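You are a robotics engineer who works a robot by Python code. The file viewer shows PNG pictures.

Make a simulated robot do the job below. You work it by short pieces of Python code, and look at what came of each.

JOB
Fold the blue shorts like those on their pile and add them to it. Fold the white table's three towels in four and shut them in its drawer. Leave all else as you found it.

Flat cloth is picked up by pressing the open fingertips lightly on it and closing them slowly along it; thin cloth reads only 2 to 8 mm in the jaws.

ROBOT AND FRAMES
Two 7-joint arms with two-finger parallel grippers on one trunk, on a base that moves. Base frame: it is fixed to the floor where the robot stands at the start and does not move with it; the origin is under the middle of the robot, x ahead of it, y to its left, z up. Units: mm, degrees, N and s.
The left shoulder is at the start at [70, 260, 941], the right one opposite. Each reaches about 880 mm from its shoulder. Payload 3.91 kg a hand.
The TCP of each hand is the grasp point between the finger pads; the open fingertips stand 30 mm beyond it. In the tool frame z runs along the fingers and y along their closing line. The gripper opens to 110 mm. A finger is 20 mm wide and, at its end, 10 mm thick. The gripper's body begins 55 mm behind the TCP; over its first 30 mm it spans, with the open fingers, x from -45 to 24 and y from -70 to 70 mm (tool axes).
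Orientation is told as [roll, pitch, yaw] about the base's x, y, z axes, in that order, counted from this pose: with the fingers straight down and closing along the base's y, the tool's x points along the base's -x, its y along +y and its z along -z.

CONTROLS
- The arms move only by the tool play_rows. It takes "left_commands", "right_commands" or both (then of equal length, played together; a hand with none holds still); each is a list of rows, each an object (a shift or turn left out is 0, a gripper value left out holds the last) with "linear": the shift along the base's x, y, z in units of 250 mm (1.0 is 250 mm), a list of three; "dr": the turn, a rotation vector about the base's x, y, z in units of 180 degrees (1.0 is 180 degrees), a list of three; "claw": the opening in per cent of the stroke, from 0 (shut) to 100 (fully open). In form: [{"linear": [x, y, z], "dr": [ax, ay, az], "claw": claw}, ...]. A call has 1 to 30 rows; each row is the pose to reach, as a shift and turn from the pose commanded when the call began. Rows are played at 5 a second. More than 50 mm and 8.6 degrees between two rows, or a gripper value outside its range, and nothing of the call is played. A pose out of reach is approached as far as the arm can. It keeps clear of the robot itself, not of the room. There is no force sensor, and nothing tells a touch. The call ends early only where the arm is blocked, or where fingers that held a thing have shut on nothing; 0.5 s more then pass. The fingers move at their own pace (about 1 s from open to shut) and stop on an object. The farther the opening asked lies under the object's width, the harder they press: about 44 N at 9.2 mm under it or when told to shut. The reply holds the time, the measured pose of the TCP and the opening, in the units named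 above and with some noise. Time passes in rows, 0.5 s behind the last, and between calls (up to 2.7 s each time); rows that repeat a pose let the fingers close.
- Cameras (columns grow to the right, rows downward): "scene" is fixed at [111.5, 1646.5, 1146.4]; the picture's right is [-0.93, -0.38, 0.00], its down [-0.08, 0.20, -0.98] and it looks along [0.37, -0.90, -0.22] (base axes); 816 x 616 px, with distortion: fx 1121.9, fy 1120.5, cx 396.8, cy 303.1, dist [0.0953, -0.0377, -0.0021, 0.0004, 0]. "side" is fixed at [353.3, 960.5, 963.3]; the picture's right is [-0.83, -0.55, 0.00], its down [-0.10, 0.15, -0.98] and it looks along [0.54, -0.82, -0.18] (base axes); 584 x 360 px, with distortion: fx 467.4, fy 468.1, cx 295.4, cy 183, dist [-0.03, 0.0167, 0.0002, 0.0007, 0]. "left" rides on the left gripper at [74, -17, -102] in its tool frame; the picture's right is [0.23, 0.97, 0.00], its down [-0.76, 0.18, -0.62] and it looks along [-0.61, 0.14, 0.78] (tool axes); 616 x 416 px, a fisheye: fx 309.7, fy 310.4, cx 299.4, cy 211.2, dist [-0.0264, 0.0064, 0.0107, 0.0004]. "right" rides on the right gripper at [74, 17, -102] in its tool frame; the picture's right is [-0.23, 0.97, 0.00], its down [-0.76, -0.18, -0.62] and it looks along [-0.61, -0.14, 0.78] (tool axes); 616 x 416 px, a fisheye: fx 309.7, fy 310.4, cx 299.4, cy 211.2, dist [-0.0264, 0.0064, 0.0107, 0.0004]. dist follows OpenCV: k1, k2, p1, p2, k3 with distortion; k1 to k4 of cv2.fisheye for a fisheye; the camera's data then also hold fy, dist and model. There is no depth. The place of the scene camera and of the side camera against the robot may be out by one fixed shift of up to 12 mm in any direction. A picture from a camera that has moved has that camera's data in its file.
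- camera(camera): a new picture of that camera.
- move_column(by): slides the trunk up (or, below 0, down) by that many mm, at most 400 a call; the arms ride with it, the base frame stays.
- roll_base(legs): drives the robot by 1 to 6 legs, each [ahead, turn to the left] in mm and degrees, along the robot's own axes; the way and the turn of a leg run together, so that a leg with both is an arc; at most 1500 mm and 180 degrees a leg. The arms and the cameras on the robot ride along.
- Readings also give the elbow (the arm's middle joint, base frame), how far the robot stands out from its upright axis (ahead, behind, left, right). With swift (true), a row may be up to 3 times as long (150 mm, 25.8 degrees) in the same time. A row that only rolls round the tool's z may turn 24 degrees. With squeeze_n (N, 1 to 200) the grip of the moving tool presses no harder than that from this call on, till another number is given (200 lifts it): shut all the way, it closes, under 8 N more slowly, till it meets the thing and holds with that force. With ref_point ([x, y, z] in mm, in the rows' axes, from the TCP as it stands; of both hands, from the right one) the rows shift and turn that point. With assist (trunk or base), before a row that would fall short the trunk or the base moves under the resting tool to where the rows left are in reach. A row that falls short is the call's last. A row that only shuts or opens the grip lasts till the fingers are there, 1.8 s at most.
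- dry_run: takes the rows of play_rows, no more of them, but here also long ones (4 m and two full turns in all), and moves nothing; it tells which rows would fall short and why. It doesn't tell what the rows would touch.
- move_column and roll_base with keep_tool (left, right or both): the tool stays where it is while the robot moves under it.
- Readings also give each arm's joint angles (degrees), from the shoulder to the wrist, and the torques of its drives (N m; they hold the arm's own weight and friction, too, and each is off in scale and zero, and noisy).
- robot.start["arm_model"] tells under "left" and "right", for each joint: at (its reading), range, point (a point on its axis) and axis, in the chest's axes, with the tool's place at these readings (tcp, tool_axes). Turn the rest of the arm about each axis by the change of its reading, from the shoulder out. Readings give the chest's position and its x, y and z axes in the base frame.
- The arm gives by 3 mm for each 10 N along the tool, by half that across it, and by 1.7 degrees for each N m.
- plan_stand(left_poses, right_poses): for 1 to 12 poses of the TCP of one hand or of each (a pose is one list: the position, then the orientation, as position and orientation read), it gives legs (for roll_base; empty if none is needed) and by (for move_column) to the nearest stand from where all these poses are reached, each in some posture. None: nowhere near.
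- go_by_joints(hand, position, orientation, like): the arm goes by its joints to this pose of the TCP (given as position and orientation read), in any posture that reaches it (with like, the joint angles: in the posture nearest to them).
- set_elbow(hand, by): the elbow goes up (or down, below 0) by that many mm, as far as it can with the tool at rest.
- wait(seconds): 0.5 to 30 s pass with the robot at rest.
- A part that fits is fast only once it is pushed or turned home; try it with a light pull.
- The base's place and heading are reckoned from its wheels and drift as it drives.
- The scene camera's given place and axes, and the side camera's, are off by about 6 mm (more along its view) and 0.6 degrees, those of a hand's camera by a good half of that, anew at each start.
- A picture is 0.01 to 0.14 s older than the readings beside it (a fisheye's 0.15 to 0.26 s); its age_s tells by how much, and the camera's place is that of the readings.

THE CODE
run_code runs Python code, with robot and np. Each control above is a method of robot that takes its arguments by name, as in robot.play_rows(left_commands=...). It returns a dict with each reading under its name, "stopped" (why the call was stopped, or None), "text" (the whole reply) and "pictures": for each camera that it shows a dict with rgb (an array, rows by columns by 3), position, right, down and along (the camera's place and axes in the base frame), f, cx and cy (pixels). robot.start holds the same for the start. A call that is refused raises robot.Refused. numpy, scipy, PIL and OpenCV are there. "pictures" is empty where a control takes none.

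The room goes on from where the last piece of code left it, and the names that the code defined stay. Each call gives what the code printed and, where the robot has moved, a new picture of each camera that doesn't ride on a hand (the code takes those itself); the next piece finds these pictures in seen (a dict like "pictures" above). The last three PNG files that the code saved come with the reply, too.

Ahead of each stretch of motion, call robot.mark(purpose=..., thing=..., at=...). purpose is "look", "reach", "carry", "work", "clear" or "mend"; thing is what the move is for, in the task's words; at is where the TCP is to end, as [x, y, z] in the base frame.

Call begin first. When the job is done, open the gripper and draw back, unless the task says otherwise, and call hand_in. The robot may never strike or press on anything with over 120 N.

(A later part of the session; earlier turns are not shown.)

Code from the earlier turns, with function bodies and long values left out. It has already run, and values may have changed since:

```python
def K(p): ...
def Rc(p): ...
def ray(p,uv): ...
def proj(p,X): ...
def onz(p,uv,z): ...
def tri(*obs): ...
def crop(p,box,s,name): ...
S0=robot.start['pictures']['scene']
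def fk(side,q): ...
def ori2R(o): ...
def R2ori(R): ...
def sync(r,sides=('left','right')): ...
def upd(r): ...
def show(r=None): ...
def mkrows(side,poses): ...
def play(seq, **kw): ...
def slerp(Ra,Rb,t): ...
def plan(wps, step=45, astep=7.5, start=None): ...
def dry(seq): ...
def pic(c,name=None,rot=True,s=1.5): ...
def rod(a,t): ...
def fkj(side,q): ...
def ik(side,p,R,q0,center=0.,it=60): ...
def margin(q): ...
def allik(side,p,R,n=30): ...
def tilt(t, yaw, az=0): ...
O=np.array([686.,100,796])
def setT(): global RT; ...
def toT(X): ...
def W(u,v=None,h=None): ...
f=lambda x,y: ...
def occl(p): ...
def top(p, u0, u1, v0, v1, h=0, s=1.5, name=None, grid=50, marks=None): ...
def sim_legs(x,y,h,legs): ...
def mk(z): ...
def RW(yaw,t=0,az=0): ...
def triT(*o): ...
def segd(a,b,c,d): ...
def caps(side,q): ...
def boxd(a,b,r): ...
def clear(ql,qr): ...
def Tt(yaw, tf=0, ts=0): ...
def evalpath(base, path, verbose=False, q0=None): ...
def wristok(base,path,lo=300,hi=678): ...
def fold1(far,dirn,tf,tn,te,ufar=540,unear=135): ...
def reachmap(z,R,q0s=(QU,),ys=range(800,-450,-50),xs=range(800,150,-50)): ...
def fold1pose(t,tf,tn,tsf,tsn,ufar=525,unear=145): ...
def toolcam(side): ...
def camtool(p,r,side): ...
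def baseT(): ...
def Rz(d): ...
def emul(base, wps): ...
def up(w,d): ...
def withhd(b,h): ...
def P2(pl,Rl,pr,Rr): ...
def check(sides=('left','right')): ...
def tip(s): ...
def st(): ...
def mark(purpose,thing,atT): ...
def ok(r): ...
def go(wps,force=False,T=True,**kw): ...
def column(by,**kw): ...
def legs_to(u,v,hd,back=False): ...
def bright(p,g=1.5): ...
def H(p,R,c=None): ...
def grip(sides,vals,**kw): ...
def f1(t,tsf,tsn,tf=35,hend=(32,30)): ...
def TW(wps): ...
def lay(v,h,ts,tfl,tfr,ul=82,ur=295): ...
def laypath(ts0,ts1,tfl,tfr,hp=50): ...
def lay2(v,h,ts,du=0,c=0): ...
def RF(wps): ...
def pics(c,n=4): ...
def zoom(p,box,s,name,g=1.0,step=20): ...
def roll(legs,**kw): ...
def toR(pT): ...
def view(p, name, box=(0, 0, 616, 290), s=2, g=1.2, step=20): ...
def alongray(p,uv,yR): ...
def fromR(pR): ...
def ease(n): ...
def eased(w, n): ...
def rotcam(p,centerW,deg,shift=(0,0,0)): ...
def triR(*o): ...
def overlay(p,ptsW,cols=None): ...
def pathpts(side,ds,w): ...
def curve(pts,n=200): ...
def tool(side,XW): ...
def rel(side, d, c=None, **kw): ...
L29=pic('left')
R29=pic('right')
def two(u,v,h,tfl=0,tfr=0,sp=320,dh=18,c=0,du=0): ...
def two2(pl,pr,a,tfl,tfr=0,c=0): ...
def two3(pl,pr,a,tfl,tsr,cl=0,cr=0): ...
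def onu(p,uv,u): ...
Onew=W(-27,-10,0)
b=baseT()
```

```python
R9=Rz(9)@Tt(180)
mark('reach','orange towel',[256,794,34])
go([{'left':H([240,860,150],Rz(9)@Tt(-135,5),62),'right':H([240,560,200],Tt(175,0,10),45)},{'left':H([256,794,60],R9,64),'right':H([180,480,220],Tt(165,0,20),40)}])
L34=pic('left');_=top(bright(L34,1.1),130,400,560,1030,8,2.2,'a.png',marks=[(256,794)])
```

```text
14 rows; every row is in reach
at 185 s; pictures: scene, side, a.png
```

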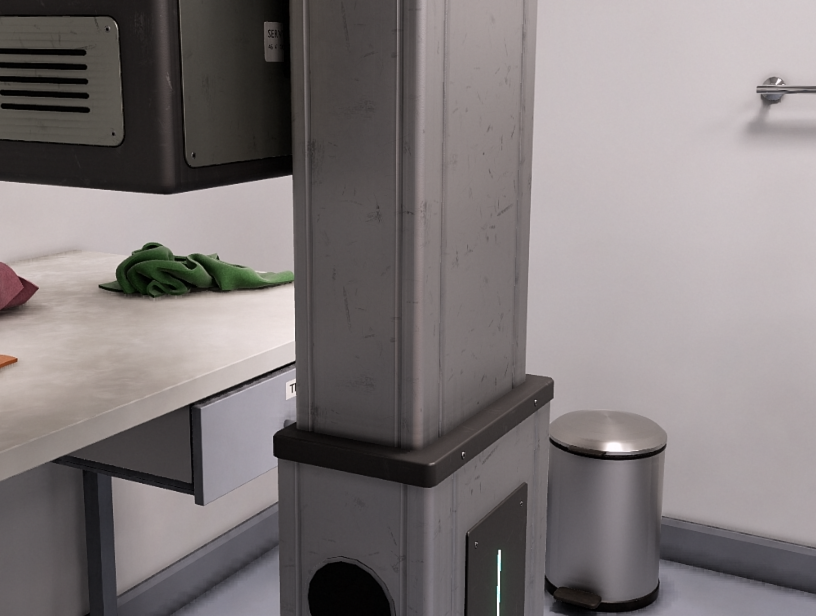

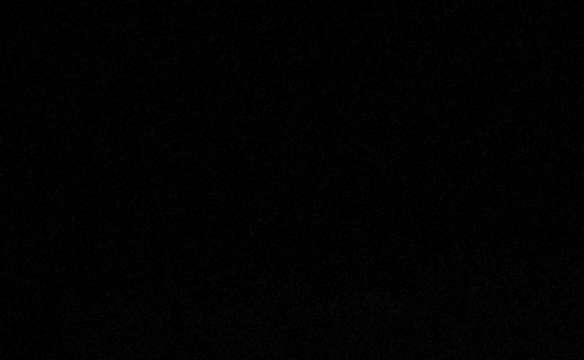

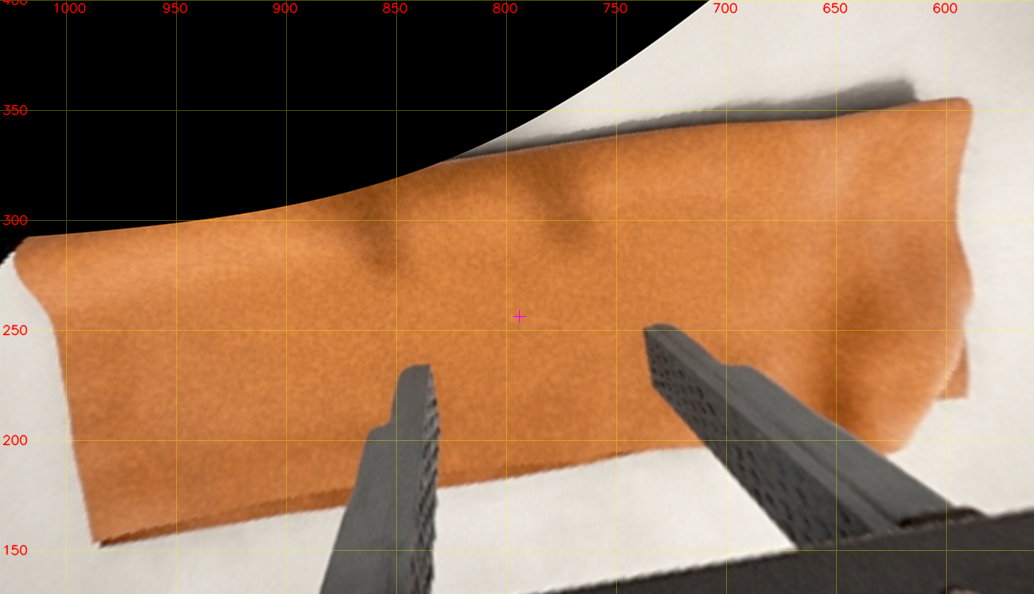

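```python
mark('work','orange towel',[257,799,34])
go([{'left':H([257,799,4],R9,64),'step':16}]);st()
go([{'left':(None,None,20),'n':3},{'left':(None,None,0)}]);st()
L35=pic('left')
mark('carry','orange towel',[200,850,300])
go([{'left':H([257,799,70],R9,0),'step':22},{'left':H([230,860,270],R9,0),'step':35}]);st()
```

```text
4 rows; every row is in reach
t 185.8 baseT [-290.5  790.8    0.4  447.5] stopped None
  left tip [256.4 798.5   6.7] w 69.2 q [  89.   -8. -126.   67.  -56.   12.   -2.] tq [24.72, 0.01, 4.84, -0.64, 0.03, -0.3, -0.15]
  right tip [178.8 480.3 220.9] w 43.8 q [ 116.   58. -117.  115.  -62.   21.  -15.] tq [17.86, -3.98, 8.56, -4.52, 0.56, 0.23, 0.16]
4 rows; every row is in reach
t 188.0 baseT [-290.4  791.2    0.4  447.3] stopped None
  left tip [256.8 799.4   7.8] w 10.9 q [  89.   -8. -125.   68.  -56.   11.   -1.] tq [23.25, -0.14, 5.1, -0.4, 0.34, -0.25, -0.22]
  right tip [178.9 480.5 221.1] w 43.8 q [ 116.   58. -117.  115.  -62.   21.  -15.] tq [17.53, -4.36, 8.51, -4.86, 0.58, 0.24, 0.11]
10 rows; every row is in reach
t 190.6 baseT [-289.   791.     0.4  445.4] stopped None
  left tip [229.4 860.  269.9] w 9.3 q [ 118.    7. -110.   95.  -71.   26.    5.] tq [26.39, 2.32, 7.32, -3.65, 0.05, -0.18, -0.29]
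  right tip [179.9 480.3 220.6] w 43.8 q [ 116.   58. -117.  115.  -63.   21.  -15.] tq [18.13, -4.08, 8.52, -4.66, 0.57, 0.18, 0.15]
at 191 s; pictures: scene, side
```

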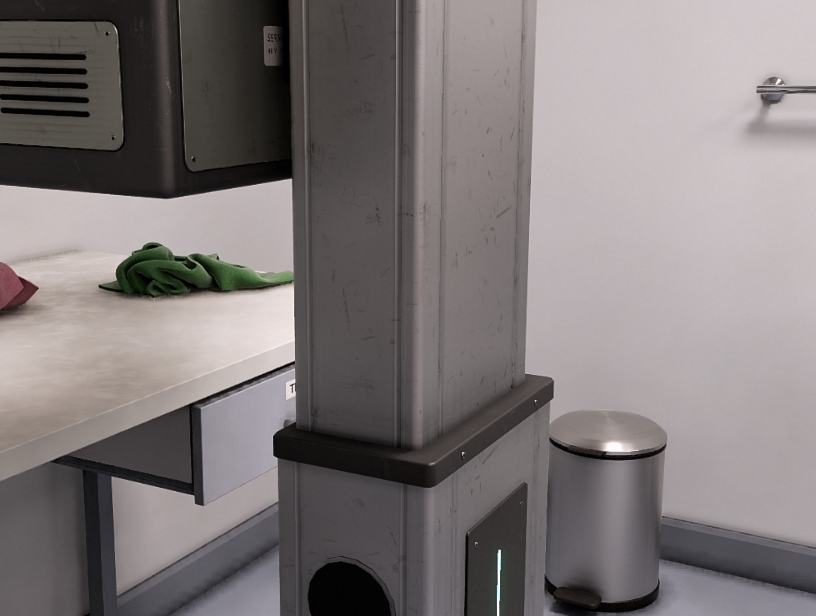

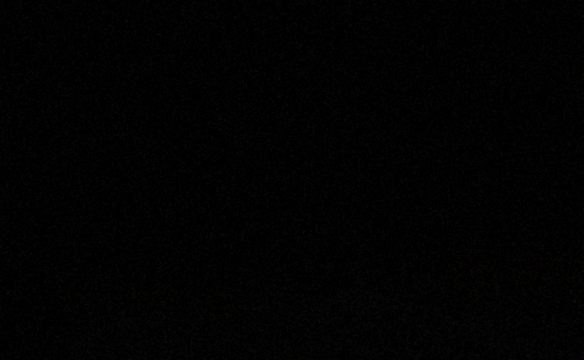

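```python
L36=pic('left');R36=pic('right');zoom(L35,(0,0,616,290),1.6,'a.png',1.2,50);zoom(L36,(100,0,500,290),2.2,'b.png',1.2,50);zoom(R36,(0,0,616,290),1.8,'c.png',1.2,50)
```

```text
at 193 s; pictures: a.png, b.png, c.png
```

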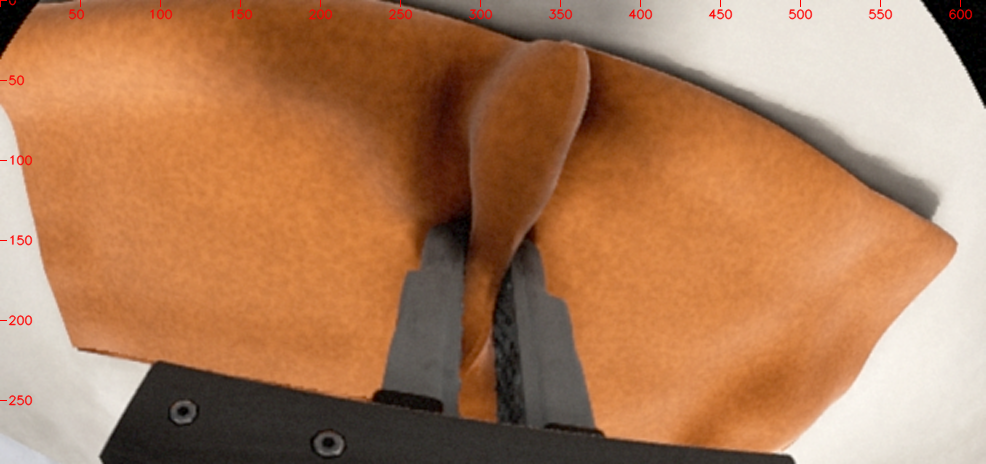

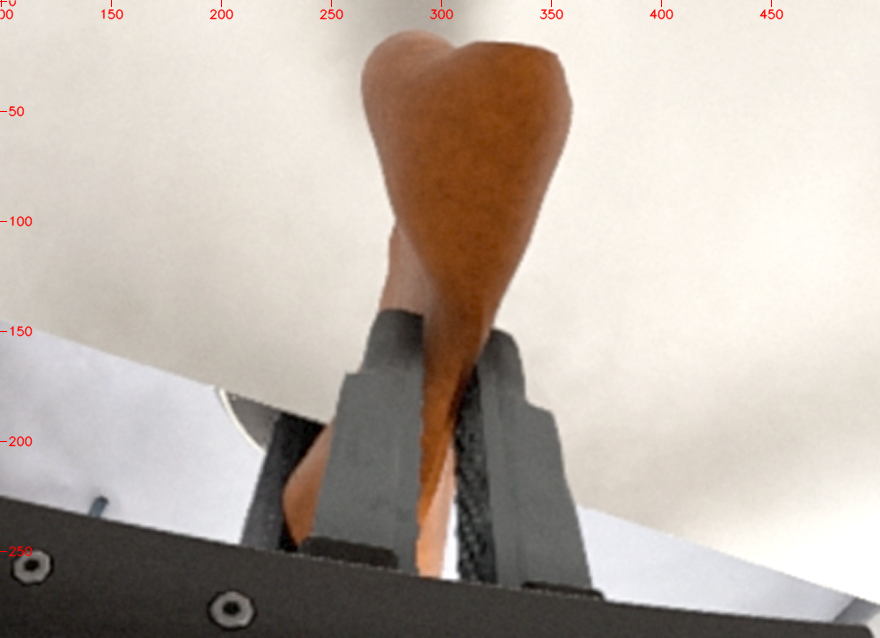

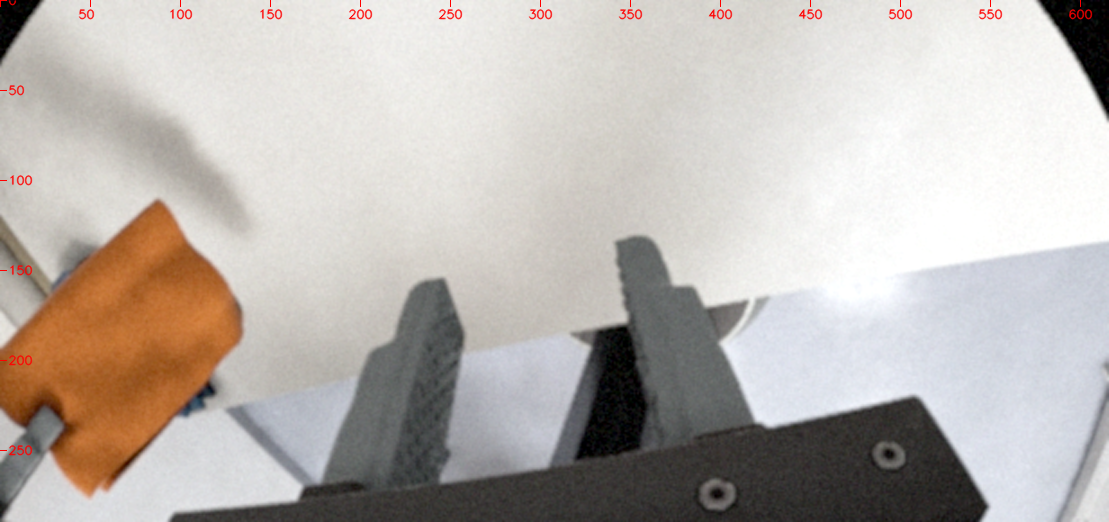

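```python
R36=pics('right',4);zoom(R36,(0,95,160,290),5,'a.png',1.3)
def onplane(p,uv,P0,n):
    o=toT(p['position']);d=RT.T@ray(p,uv);return o+d*((np.array(P0)-o)@n)/(d@n)
n=Rz(9)@np.array([0,1.,0]);P0=tip('left')-n*8
print(np.array([onplane(R36,q,P0,n) for q in [(88,110),(110,140),(130,165),(134,185),(60,272),(50,275)]]).round())
```

```text
[[302. 863.  76.]
 [239. 853.  84.]
 [187. 845.  89.]
 [160. 841. 109.]
 [169. 842. 286.]
 [178. 844. 299.]]
at 194 s; pictures: a.png
```

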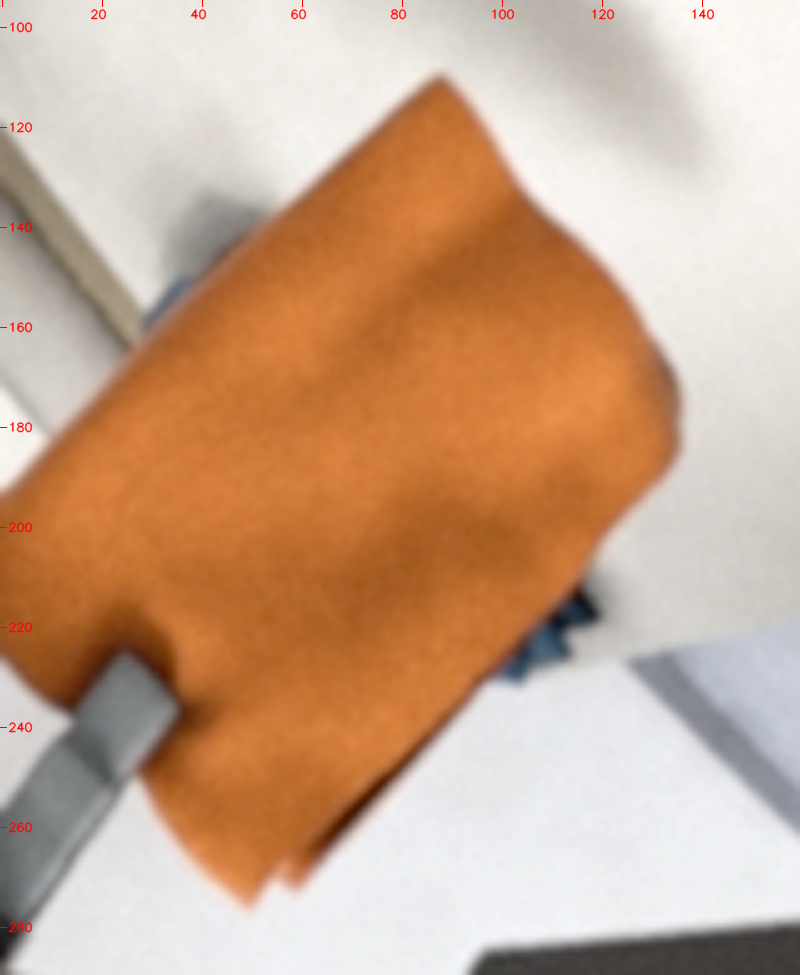

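```python
mark('reach','drawer handle',[-55,304,-92])
r=roll([(0,-70)]);st()
Rh=Tt(90,65,0)
go([{'left':H([110,440,290],Rz(-70)@Tt(185),0),'right':H([-200,290,40],Tt(92,45),40),'step':35},{'right':H([-120,304,-62],Rh,40)}]);st()
R37=pics('right',3);zoom(R37,(0,0,616,290),1.8,'a.png',1.2,50)
```

```text
t 198.4 baseT [-290.   791.   -70.9  445.4] stopped None
  left tip [-58.  322.1 269.6] w 8.9 q [ 118.    7. -110.   94.  -71.   26.    5.] tq [27.06, 3.66, 8.0, -2.69, 0.17, -0.1, -0.4]
  right tip [-433.6  247.   220.8] w 43.8 q [ 116.   58. -117.  115.  -63.   21.  -15.] tq [17.87, -4.21, 8.55, -4.59, 0.55, 0.27, 0.1]
12 rows; every row is in reach
t 202.4 baseT [-290.   791.2  -70.9  445.9] stopped None
  left tip [110.7 439.3 290.8] w 8.9 q [ 129.   36. -119.  119.  -72.   24.   -5.] tq [22.43, -6.37, 7.32, -2.98, 0.04, -0.08, -0.46]
  right tip [-120.4  304.5  -61.9] w 43.8 q [  52.   27. -109.   80.   10.    7.  -33.] tq [19.36, 2.89, 7.29, -0.16, 1.52, 0.61, 0.1]
at 204 s; pictures: scene, side, a.png
```

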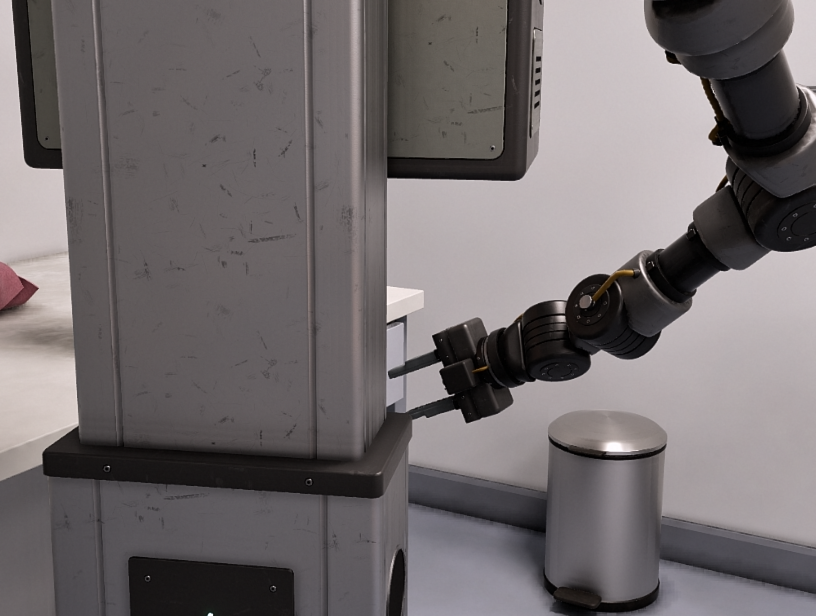

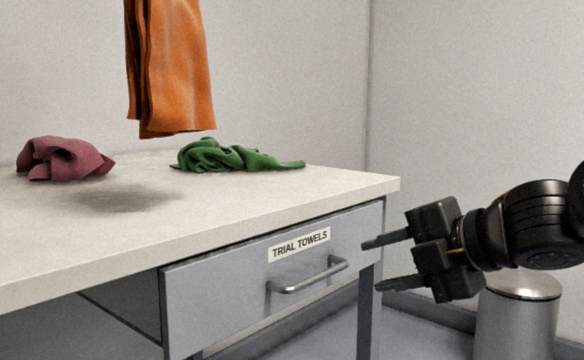

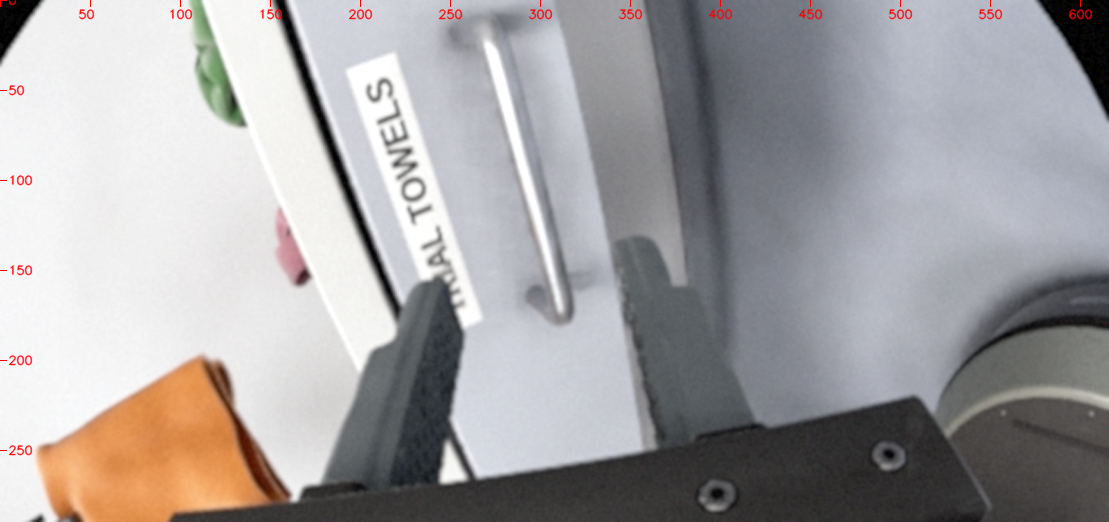

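```python
for h in (-98,-102,-106):
    print(h,toT(onz(R37,[(272,22),(291,95),(311,172),(297,164),(262,17)],799.5+h)).round(1))
print('table edge top',toT(onz(R37,[(111,5),(150,100),(198,205)],799.5)).round(1))
L37=pic('left');print('from left',toT(onz(L37,(300,100),799.5)))
zoom(L37,(0,0,616,290),1.8,'a.png',1.2,50);zoom(seen['side'],(100,0,260,160),5,'b.png',1.2)
```

```text
-98 [[-32.1 238.6 -98. ]
 [-30.  297.2 -98. ]
 [-29.8 368.4 -98. ]
 [  3.8 374.9 -98. ]
 [-13.6 233.2 -98. ]]
-102 [[ -20.8  239.  -102. ]
 [ -18.7  300.7 -102. ]
 [ -18.5  375.6 -102. ]
 [  17.   382.4 -102. ]
 [  -1.4  233.4 -102. ]]
-106 [[  -9.6  239.5 -106. ]
 [  -7.3  304.2 -106. ]
 [  -7.1  382.9 -106. ]
 [  30.1  390.  -106. ]
 [  10.8  233.5 -106. ]]
table edge top [[-34.3 188.    0. ]
 [-20.2 261.4   0. ]
 [-30.8 350.8   0. ]]
from left [ 72.8 485.7   0. ]
at 205 s; pictures: a.png, b.png
```

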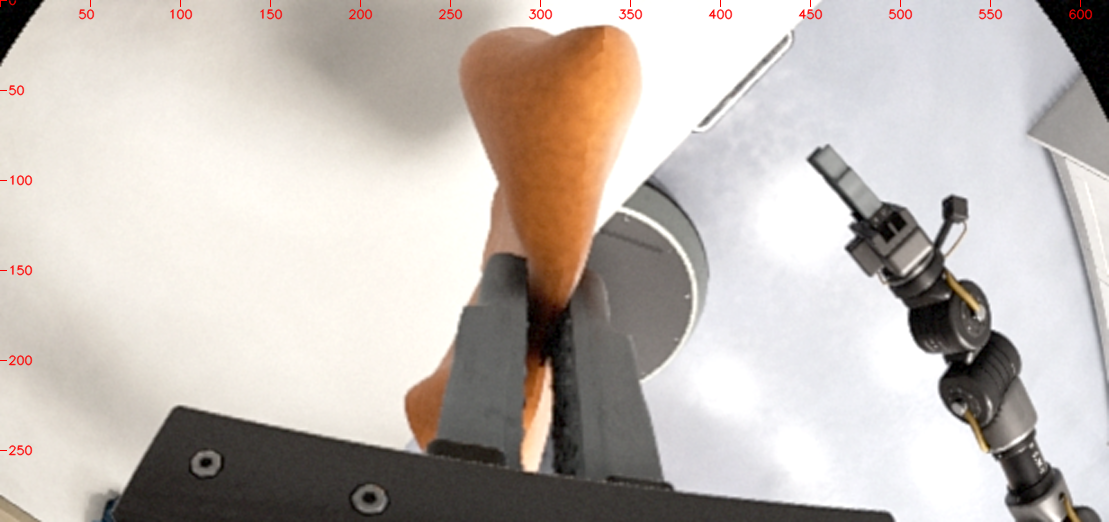

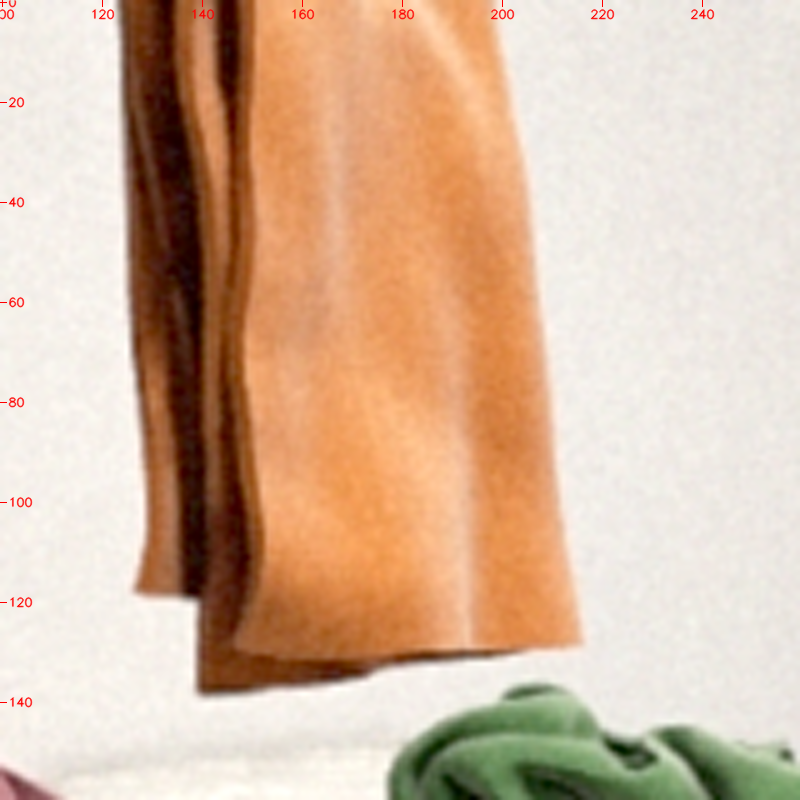

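```python
print(triT((R37,(272,21)),(L37,(440,22))),triT((R37,(311,173)),(L37,(390,73))))
print(toT(onz(L37,[(455,2),(400,57),(345,115)],799.5)))
zoom(L37,(370,0,470,90),8,'a.png',0.9)
```

```text
(array([-32.6, 237.2, -97.8]), [0.9, 0.4]) (array([-32.2, 368.9, -96.9]), [1.1, 0.5])
[[  8.5 224.1   0. ]
 [  8.7 344.4   0. ]
 [  8.  462.6   0. ]]
at 205 s; pictures: a.png
```

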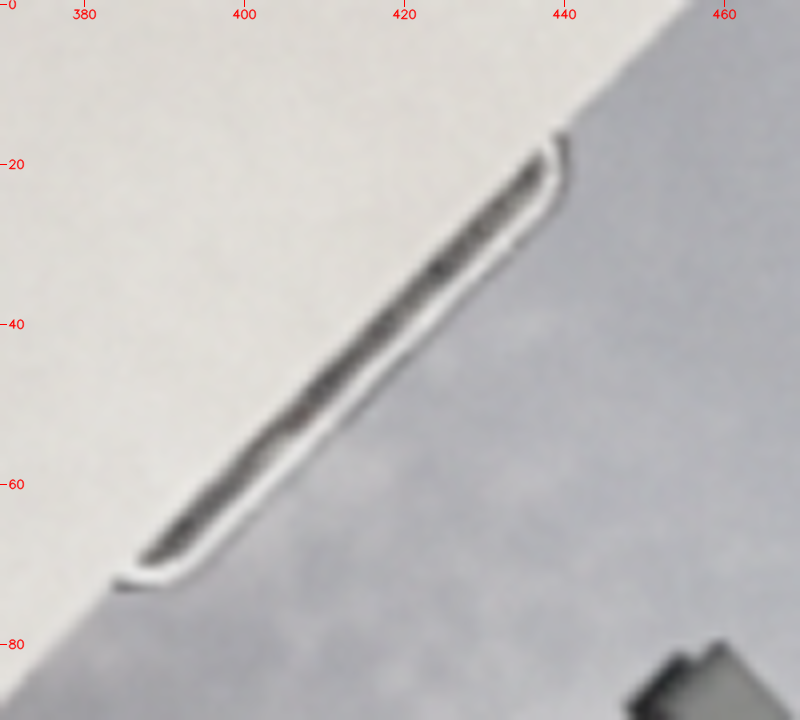

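```python
mark('reach','drawer handle',[-45,303,-91])
go([{'right':H([-60,303,-84.5],Rh,34)},{'right':H([-18,303,-104],Rh,34),'step':22}])
go([{'right':(None,None,0)}],squeeze_n=30);st()
mark('work','drawer',[-205,303,-91])
go([{'right':H([-38,303,-104],Rh,0),'n':2},{'right':H([-178,303,-104],Rh,0),'step':24}]);st()
L38=pic('left');zoom(L38,(250,0,616,290),2.6,'a.png',1.0,50)
```

```text
5 rows; every row is in reach
1 rows; every row is in reach
t 207.9 baseT [-289.4  790.4  -70.9  445.8] stopped None
  left tip [111.4 438.9 290.5] w 8.9 q [ 129.   36. -119.  119.  -72.   24.   -5.] tq [22.52, -5.48, 8.03, -3.19, 0.18, -0.11, -0.47]
  right tip [ -19.3  303.4 -106.4] w 11.8 q [  48.    9. -106.   55.    8.   13.  -32.] tq [24.07, -4.62, 9.71, 1.09, 3.24, 1.59, 0.36]
8 rows; every row is in reach
t 210.5 baseT [-290.2  790.4  -70.9  445.9] stopped None
  left tip [110.1 438.9 290.6] w 8.9 q [ 129.   36. -119.  119.  -72.   24.   -6.] tq [21.95, -6.25, 7.74, -2.09, 0.07, -0.31, -0.3]
  right tip [-178.1  303.2 -106.5] w 11.8 q [  47.   30. -110.   75.   14.   14.  -37.] tq [23.37, 2.55, 11.1, 1.82, 3.86, 1.96, 0.26]
at 211 s; pictures: scene, side, a.png
```

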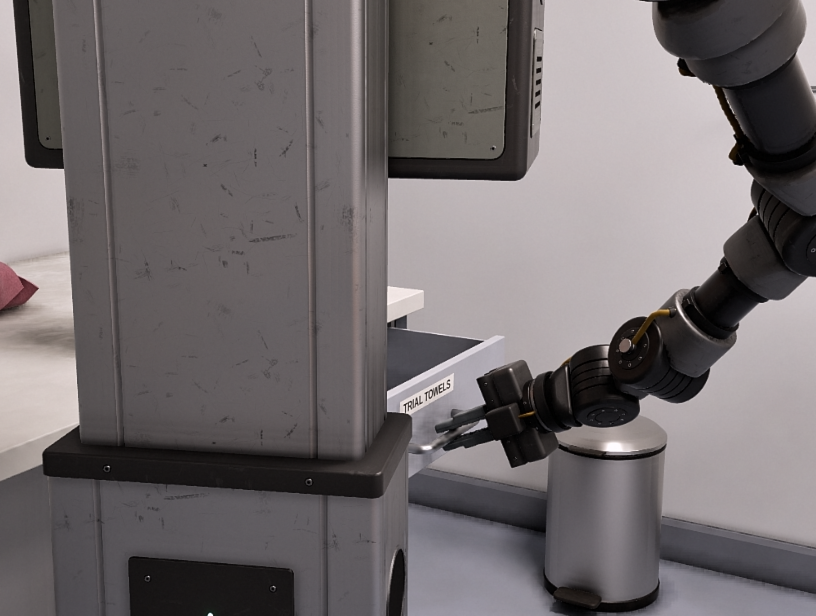

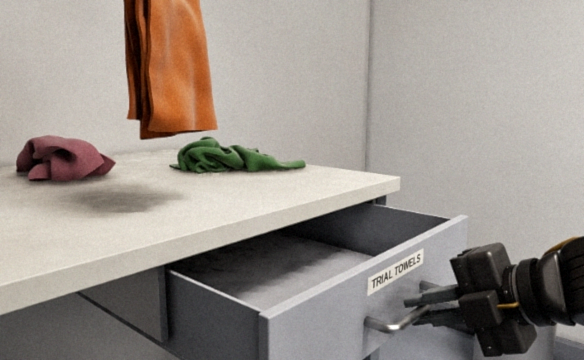

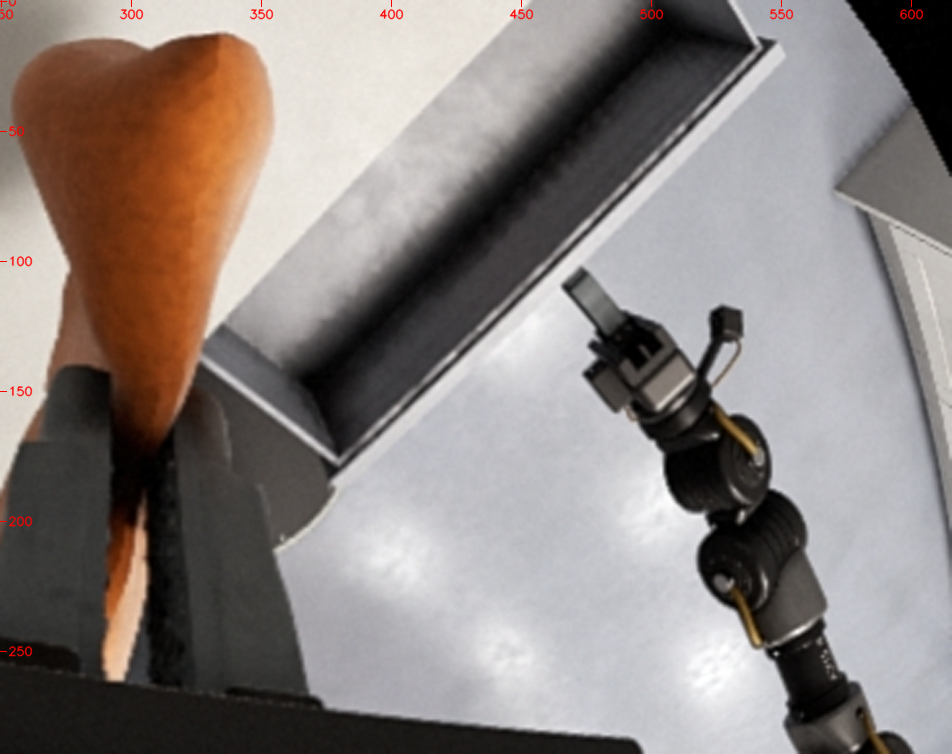

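```python
def onv(p,uv,v):
    o=toT(p['position']);d=RT.T@ray(p,uv);return o+d*(v-o[1])/d[1]
print('runner',onv(S0,(192,490),545),onv(S0,(55,460),545))
go([{'right':H([-258,303,-106],Rh,0),'step':22}]);st()
if abs(tip('right')[0]+258)<3:
    go([{'right':H([-303,303,-106],Rh,0),'step':12}]);st()
L39=pic('left');zoom(L39,(250,0,616,290),2.6,'a.png',1.0,50)
```

```text
runner [  36.6  545.  -141.1] [ 252.8  545.  -146.2]
4 rows; every row is in reach
t 212.5 baseT [-290.2  790.7  -70.9  445.7] stopped None
  left tip [110.1 439.2 290.5] w 8.9 q [ 129.   36. -119.  119.  -72.   24.   -5.] tq [22.44, -5.58, 7.72, -2.96, 0.06, -0.14, -0.44]
  right tip [-256.9  303.1 -106.5] w 11.8 q [  46.   39. -112.   78.   17.   20.  -38.] tq [19.18, 7.56, 7.77, 0.41, 2.45, 1.46, 0.3]
4 rows; every row is in reach
t 214.1 baseT [-290.   790.9  -70.9  445.6] stopped None
  left tip [110.3 439.5 290.5] w 8.9 q [ 129.   36. -119.  119.  -72.   24.   -6.] tq [22.34, -6.34, 8.01, -2.61, 0.13, -0.28, -0.41]
  right tip [-302.4  303.  -106.6] w 11.8 q [  45.   44. -112.   79.   18.   24.  -40.] tq [15.96, 9.66, 6.16, -0.23, 1.86, 1.06, 0.22]
at 215 s; pictures: scene, side, a.png
```

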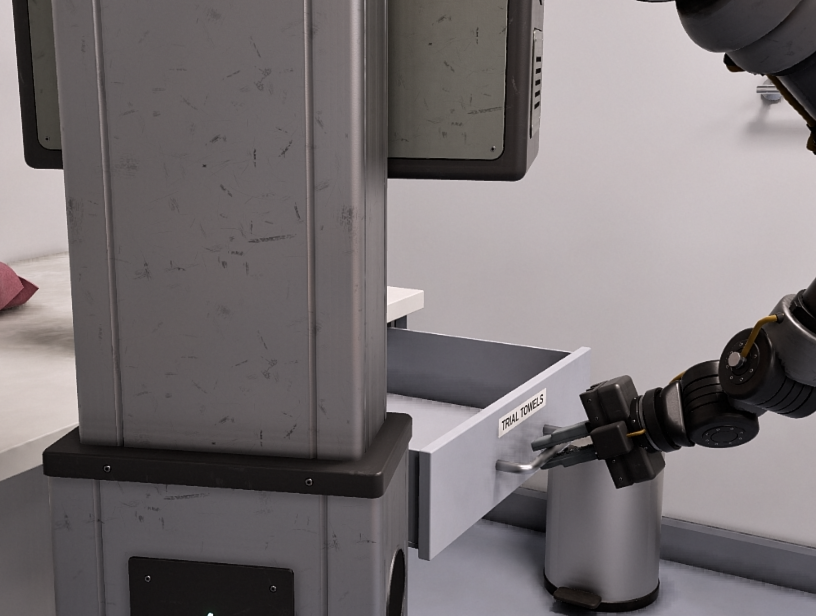

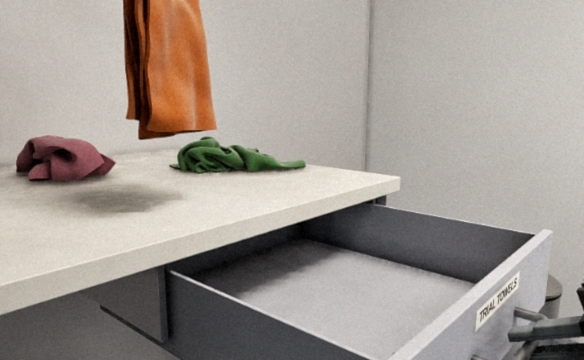

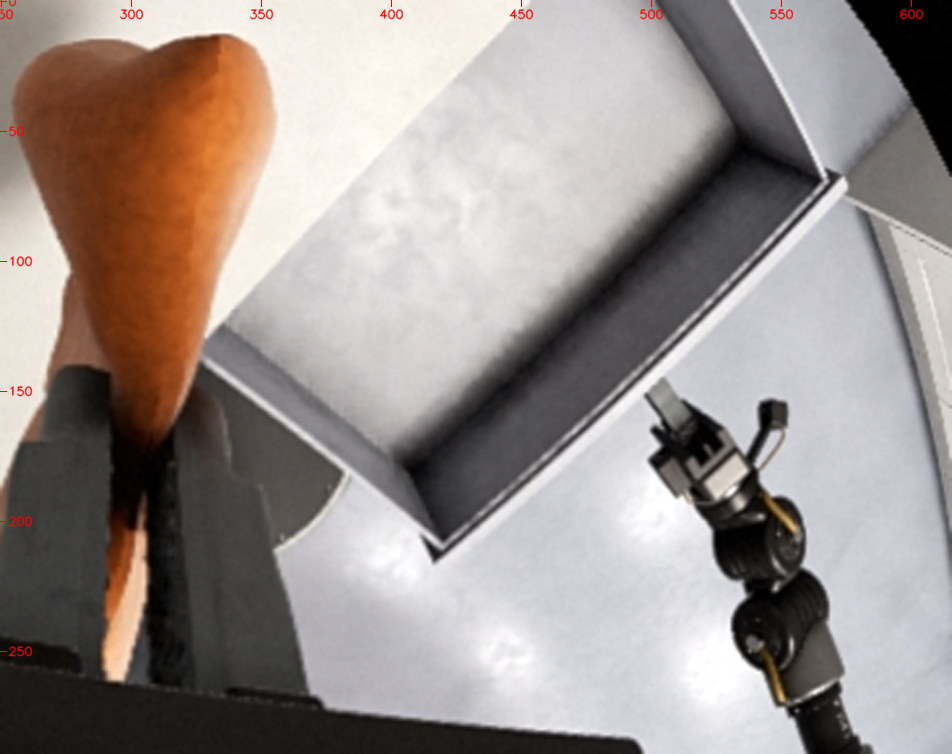

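```python
for h in (-40,-48): print(h,'top',toT(onz(L39,[(420,208),(567,70),(329,135),(532,2)],799.5+h)).round())
for h in (-130,-140,-150): print(h,'floor',toT(onz(L39,[(407,180),(534,55),(337,126),(502,0)],799.5+h)).round())
D39=seen['side']
for h in (-135,): print('side floor',toT(onz(D39,[(302,237),(470,283),(190,277)],799.5+h)).round())
print('side top',toT(onz(D39,[(372,204),(535,235),(168,271)],799.5-44)).round(),'tablecorner',toT(onz(D39,(400,177),799.5)))
crop(bright(D39,1.3),(140,170,584,360),2.6,'a.png')
```

```text
-40 top [[-255.  514.  -40.]
 [-259.   89.  -40.]
 [ -10.  515.  -40.]
 [-101.   87.  -40.]]
-48 top [[-262.  516.  -48.]
 [-266.   84.  -48.]
 [ -13.  517.  -48.]
 [-105.   82.  -48.]]
-130 floor [[-247.  510. -130.]
 [-244.   97. -130.]
 [ -42.  516. -130.]
 [-102.   91. -130.]]
-140 floor [[-254.  512. -140.]
 [-251.   92. -140.]
 [ -45.  519. -140.]
 [-107.   86. -140.]]
-150 floor [[-261.  515. -150.]
 [-258.   86. -150.]
 [ -49.  521. -150.]
 [-111.   80. -150.]]
side floor [[ 209.   86. -135.]
 [-161.   92. -135.]
 [ 198.  382. -135.]]
side top [[  56.   53.  -44.]
 [-243.   62.  -44.]
 [  42.  520.  -44.]] tablecorner [ 44.7 -31.5   0. ]
at 215 s; pictures: a.png
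```

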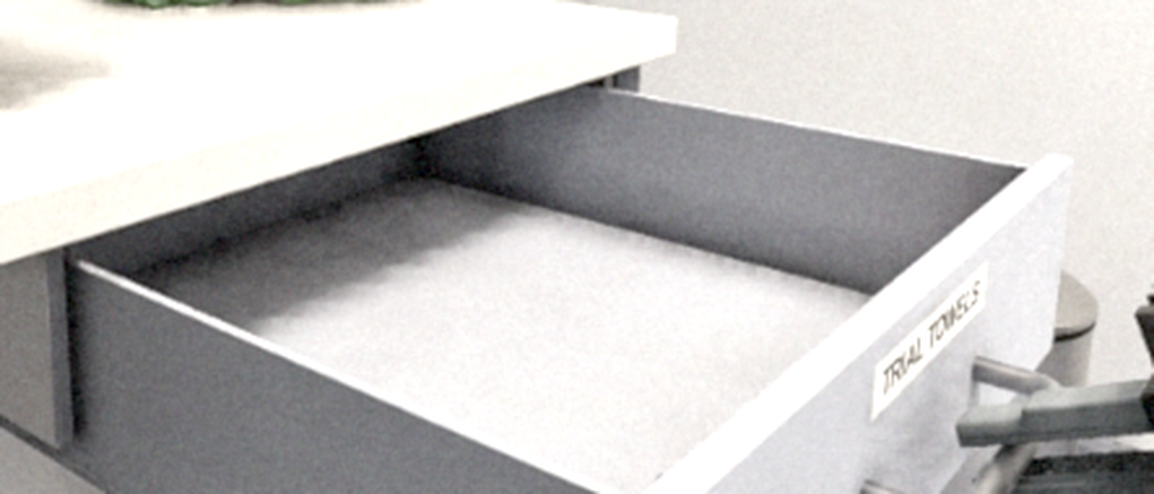

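```python
go([{'right':H([-326,303,-106],Rh,0),'step':8}]);st()
if abs(tip('right')[0]+326)<2.5:
    go([{'right':H([-348,303,-106],Rh,0),'step':8}]);st()
```

```text
3 rows; every row is in reach
t 215.7 baseT [-289.7  790.8  -70.9  445.6] stopped None
  left tip [110.8 439.3 290.3] w 8.9 q [ 129.   36. -119.  119.  -72.   24.   -6.] tq [22.51, -5.54, 7.93, -2.73, 0.13, -0.13, -0.47]
  right tip [-324.8  302.9 -106.6] w 11.8 q [  45.   46. -112.   79.   18.   26.  -40.] tq [15.23, 10.48, 5.82, -0.88, 1.61, 1.1, 0.23]
3 rows; every row is in reach
t 216.9 baseT [-289.8  790.8  -70.9  445.6] stopped None
  left tip [110.7 439.4 290.4] w 8.9 q [ 129.   36. -119.  119.  -72.   24.   -6.] tq [22.44, -6.04, 7.57, -3.08, 0.16, -0.19, -0.41]
  right tip [-346.9  303.  -106.6] w 11.8 q [  44.   48. -112.   79.   19.   28.  -40.] tq [15.14, 10.9, 5.62, -1.15, 1.47, 1.25, 0.28]
at 217 s; pictures: scene, side
```

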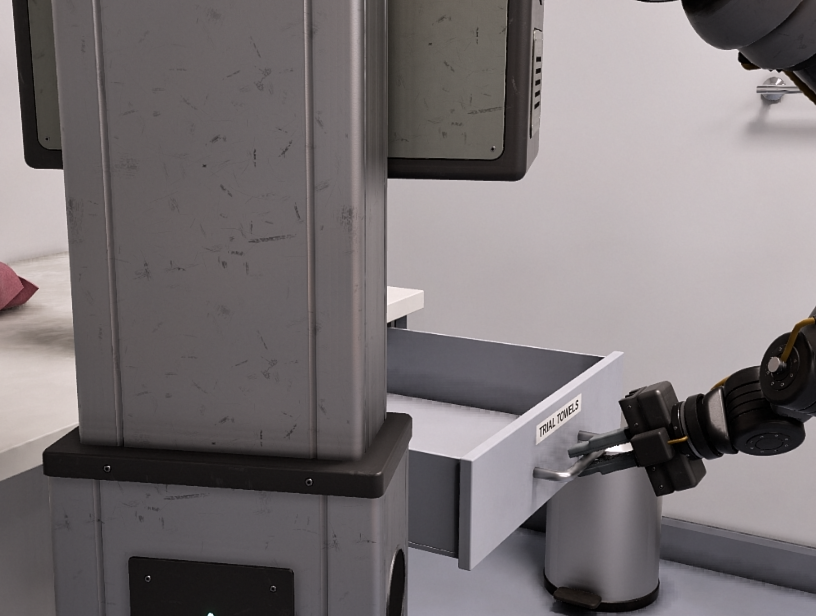

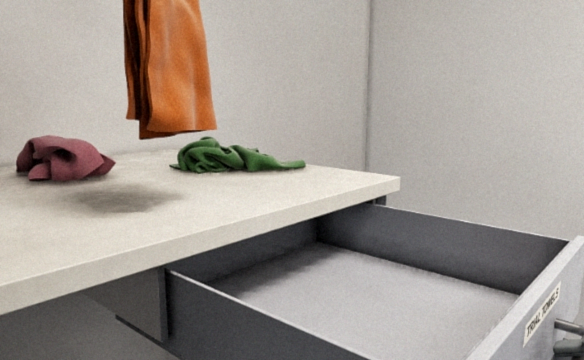

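```python
mark('clear','drawer handle',[-420,250,150])
go([{'right':(None,None,34)}],squeeze_n=200)
mark('carry','orange towel',[-82,305,-96])
go([{'right':H([-392,303,-85],Rh,40),'left':H([70,450,280],Tt(100),0),'n':2},{'right':H([-440,280,20],Tt(90,55),50),'left':H([-20,470,250],Tt(55),0)},{'right':H([-440,230,190],Tt(90,30),60),'left':H([-82,482,200],Tt(0),0),'astep':6.5}]);st()
```

```text
1 rows; every row is in reach
17 rows; every row is in reach
t 222.3 baseT [-290.1  791.1  -70.9  446. ] stopped None
  left tip [-81.1 481.5 200.3] w 8.5 q [ 116.   11. -111.  134.  -61.    8.  -79.] tq [22.21, 2.28, 7.2, -1.07, 0.12, -0.12, -0.45]
  right tip [-440.   230.1  190.1] w 65.8 q [ 106.   68. -111.  115.  -53.   14.  -20.] tq [15.49, -2.62, 9.23, -3.83, 1.0, 0.22, 0.13]
at 223 s; pictures: scene, side
```

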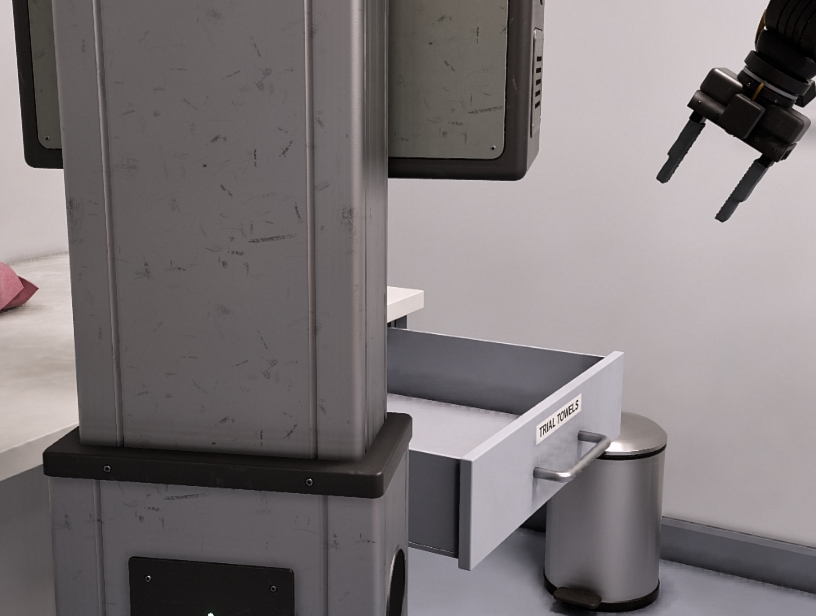

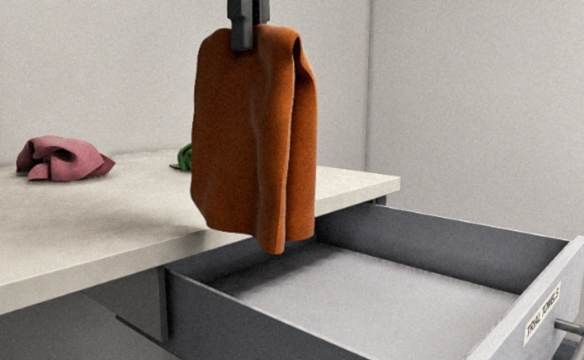

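```python
L40=pic('left');R40=pic('right');zoom(L40,(0,0,616,290),1.8,'a.png',1.1,50);zoom(R40,(0,0,616,290),1.8,'b.png',1.1,50)
```

```text
at 225 s; pictures: a.png, b.png
```

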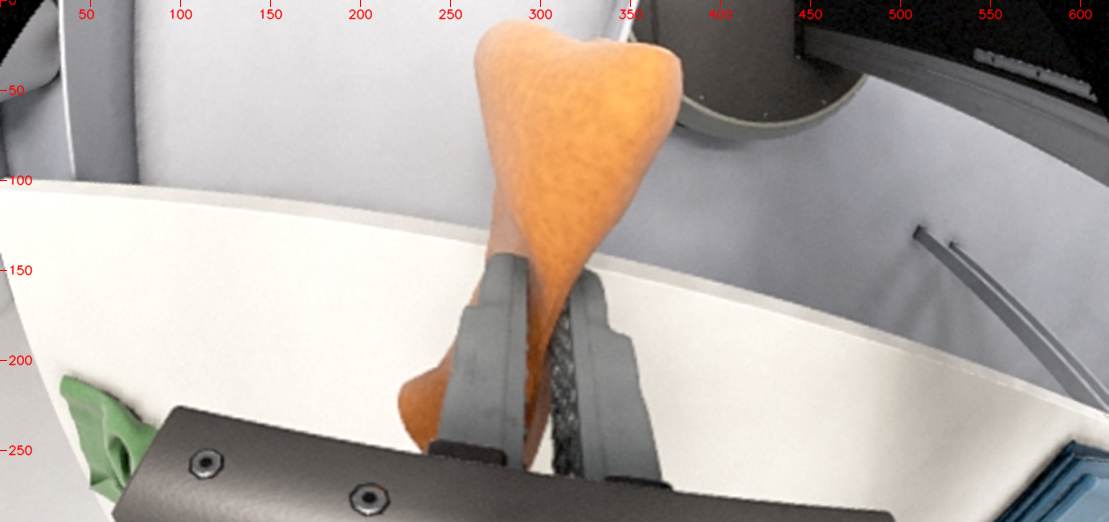

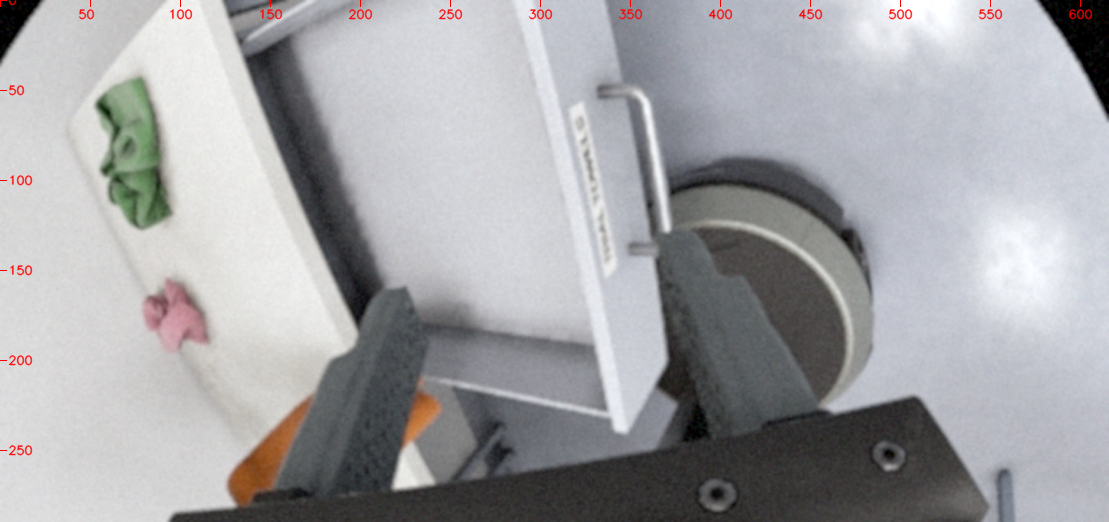

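```python
def put(side,u,v,h,yaw,ts,c=0,tf=0): return {side:H([u,v,h],Tt(yaw,tf,ts),c)}
go([dict(put('left',-84,468,125,0,0),step=30),dict(put('left',-84,484,62,0,0),step=25),dict(put('left',-84,395,-28,0,12),step=26),dict(put('left',-84,318,-106,0,24),step=26)]);st()
L41=pic('left');R41=pic('right');zoom(L41,(0,0,616,290),1.8,'a.png',1.1,50);zoom(R41,(100,0,400,290),3,'b.png',1.1,50)
```

```text
17 rows; left hand would fall short: row 16, 17 (row 16: joint 3 at its end (1 is at the shoulder); short by 6.0 mm and 1.0 degrees; another posture of the arm reaches the last pose; with assist the robot looks for a place from which the rows are in reach)
Traceback (most recent call last):
  File "code95", line 3, in <module>
    go([dict(put('left',-84,468,125,0,0),step=30),dict(put('left',-84,484,62,0,0),step=25),dict(put('left',-84,395,-28,0,12),step=26),dict(put('left',-84,318,-106,0,24),step=26)]);st()
    ~~^^^^^^^^^^^^^^^^^^^^^^^^^^^^^^^^^^^^^^^^^^^^^^^^^^^^^^^^^^^^^^^^^^^^^^^^^^^^^^^^^^^^^^^^^^^^^^^^^^^^^^^^^^^^^^^^^^^^^^^^^^^^^^^^^^^^^^^^^^^^^^^^^^^^^^^^^^^^^^^^^^^^^^^^^^^^^
  File "code28", line 17, in go
    if not ok(r) and not force: raise RuntimeError('not in reach')
                                ^^^^^^^^^^^^^^^^^^^^^^^^^^^^^^^^^^
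RuntimeError: not in reach
at 225 s; pictures: scene, side
```

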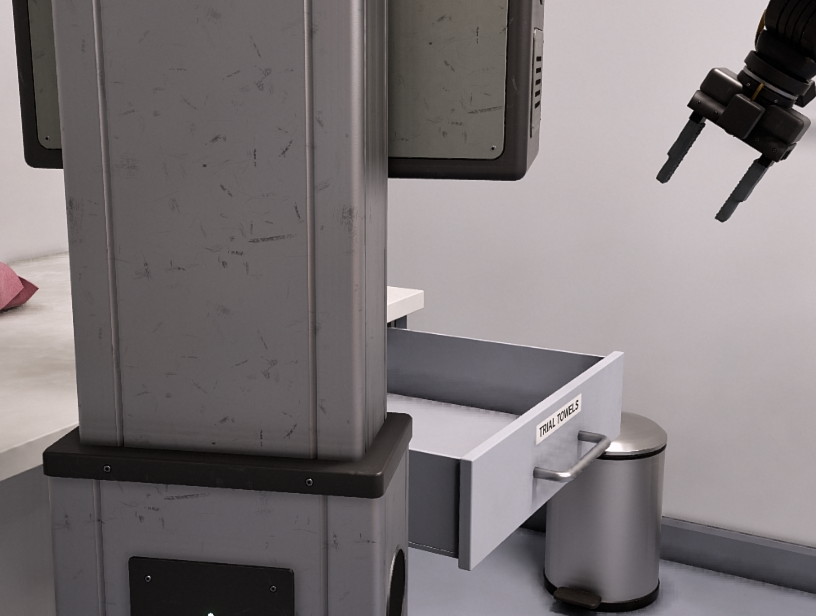

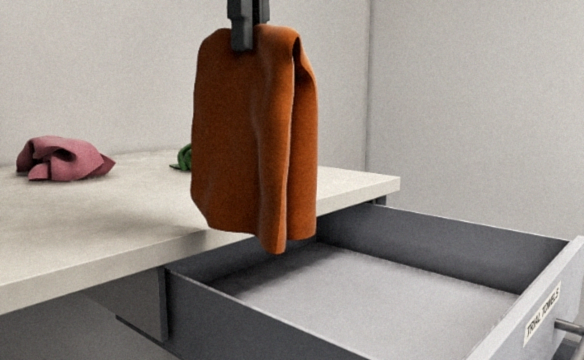

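```python
b=baseT()
for dz,le in ((0,8),(-75,20),(-110,22)):
    wps=[put('left',-84,484,62,0,0),put('left',-84,395,-28,0,le/2),put('left',-84,318,-106,0,le),put('left',-84,303,-126,0,le),put('left',-84,255,-118,0,le-12)]
    print(dz,le,end=' ');dry(plan(emul((b[0],b[1],b[2],b[3]+dz),wps),step=30))
```

```text
0 8 17 rows; every row is in reach
-75 20 15 rows; left hand would fall short: row 13 (row 13: joint 2, 3 at its end (1 is at the shoulder); short by 13.0 mm and 0.0 degrees; another posture of the arm reaches the last pose; with assist the robot looks for a place from which the rows are in reach)
-110 22 13 rows; left hand would fall short: row 11 (row 11: joint 2, 3 at its end (1 is at the shoulder); short by 12.0 mm and 0.0 degrees; another posture of the arm reaches the last pose; with assist the robot looks for a place from which the rows are in reach)
at 225 s; pictures: scene, side
```

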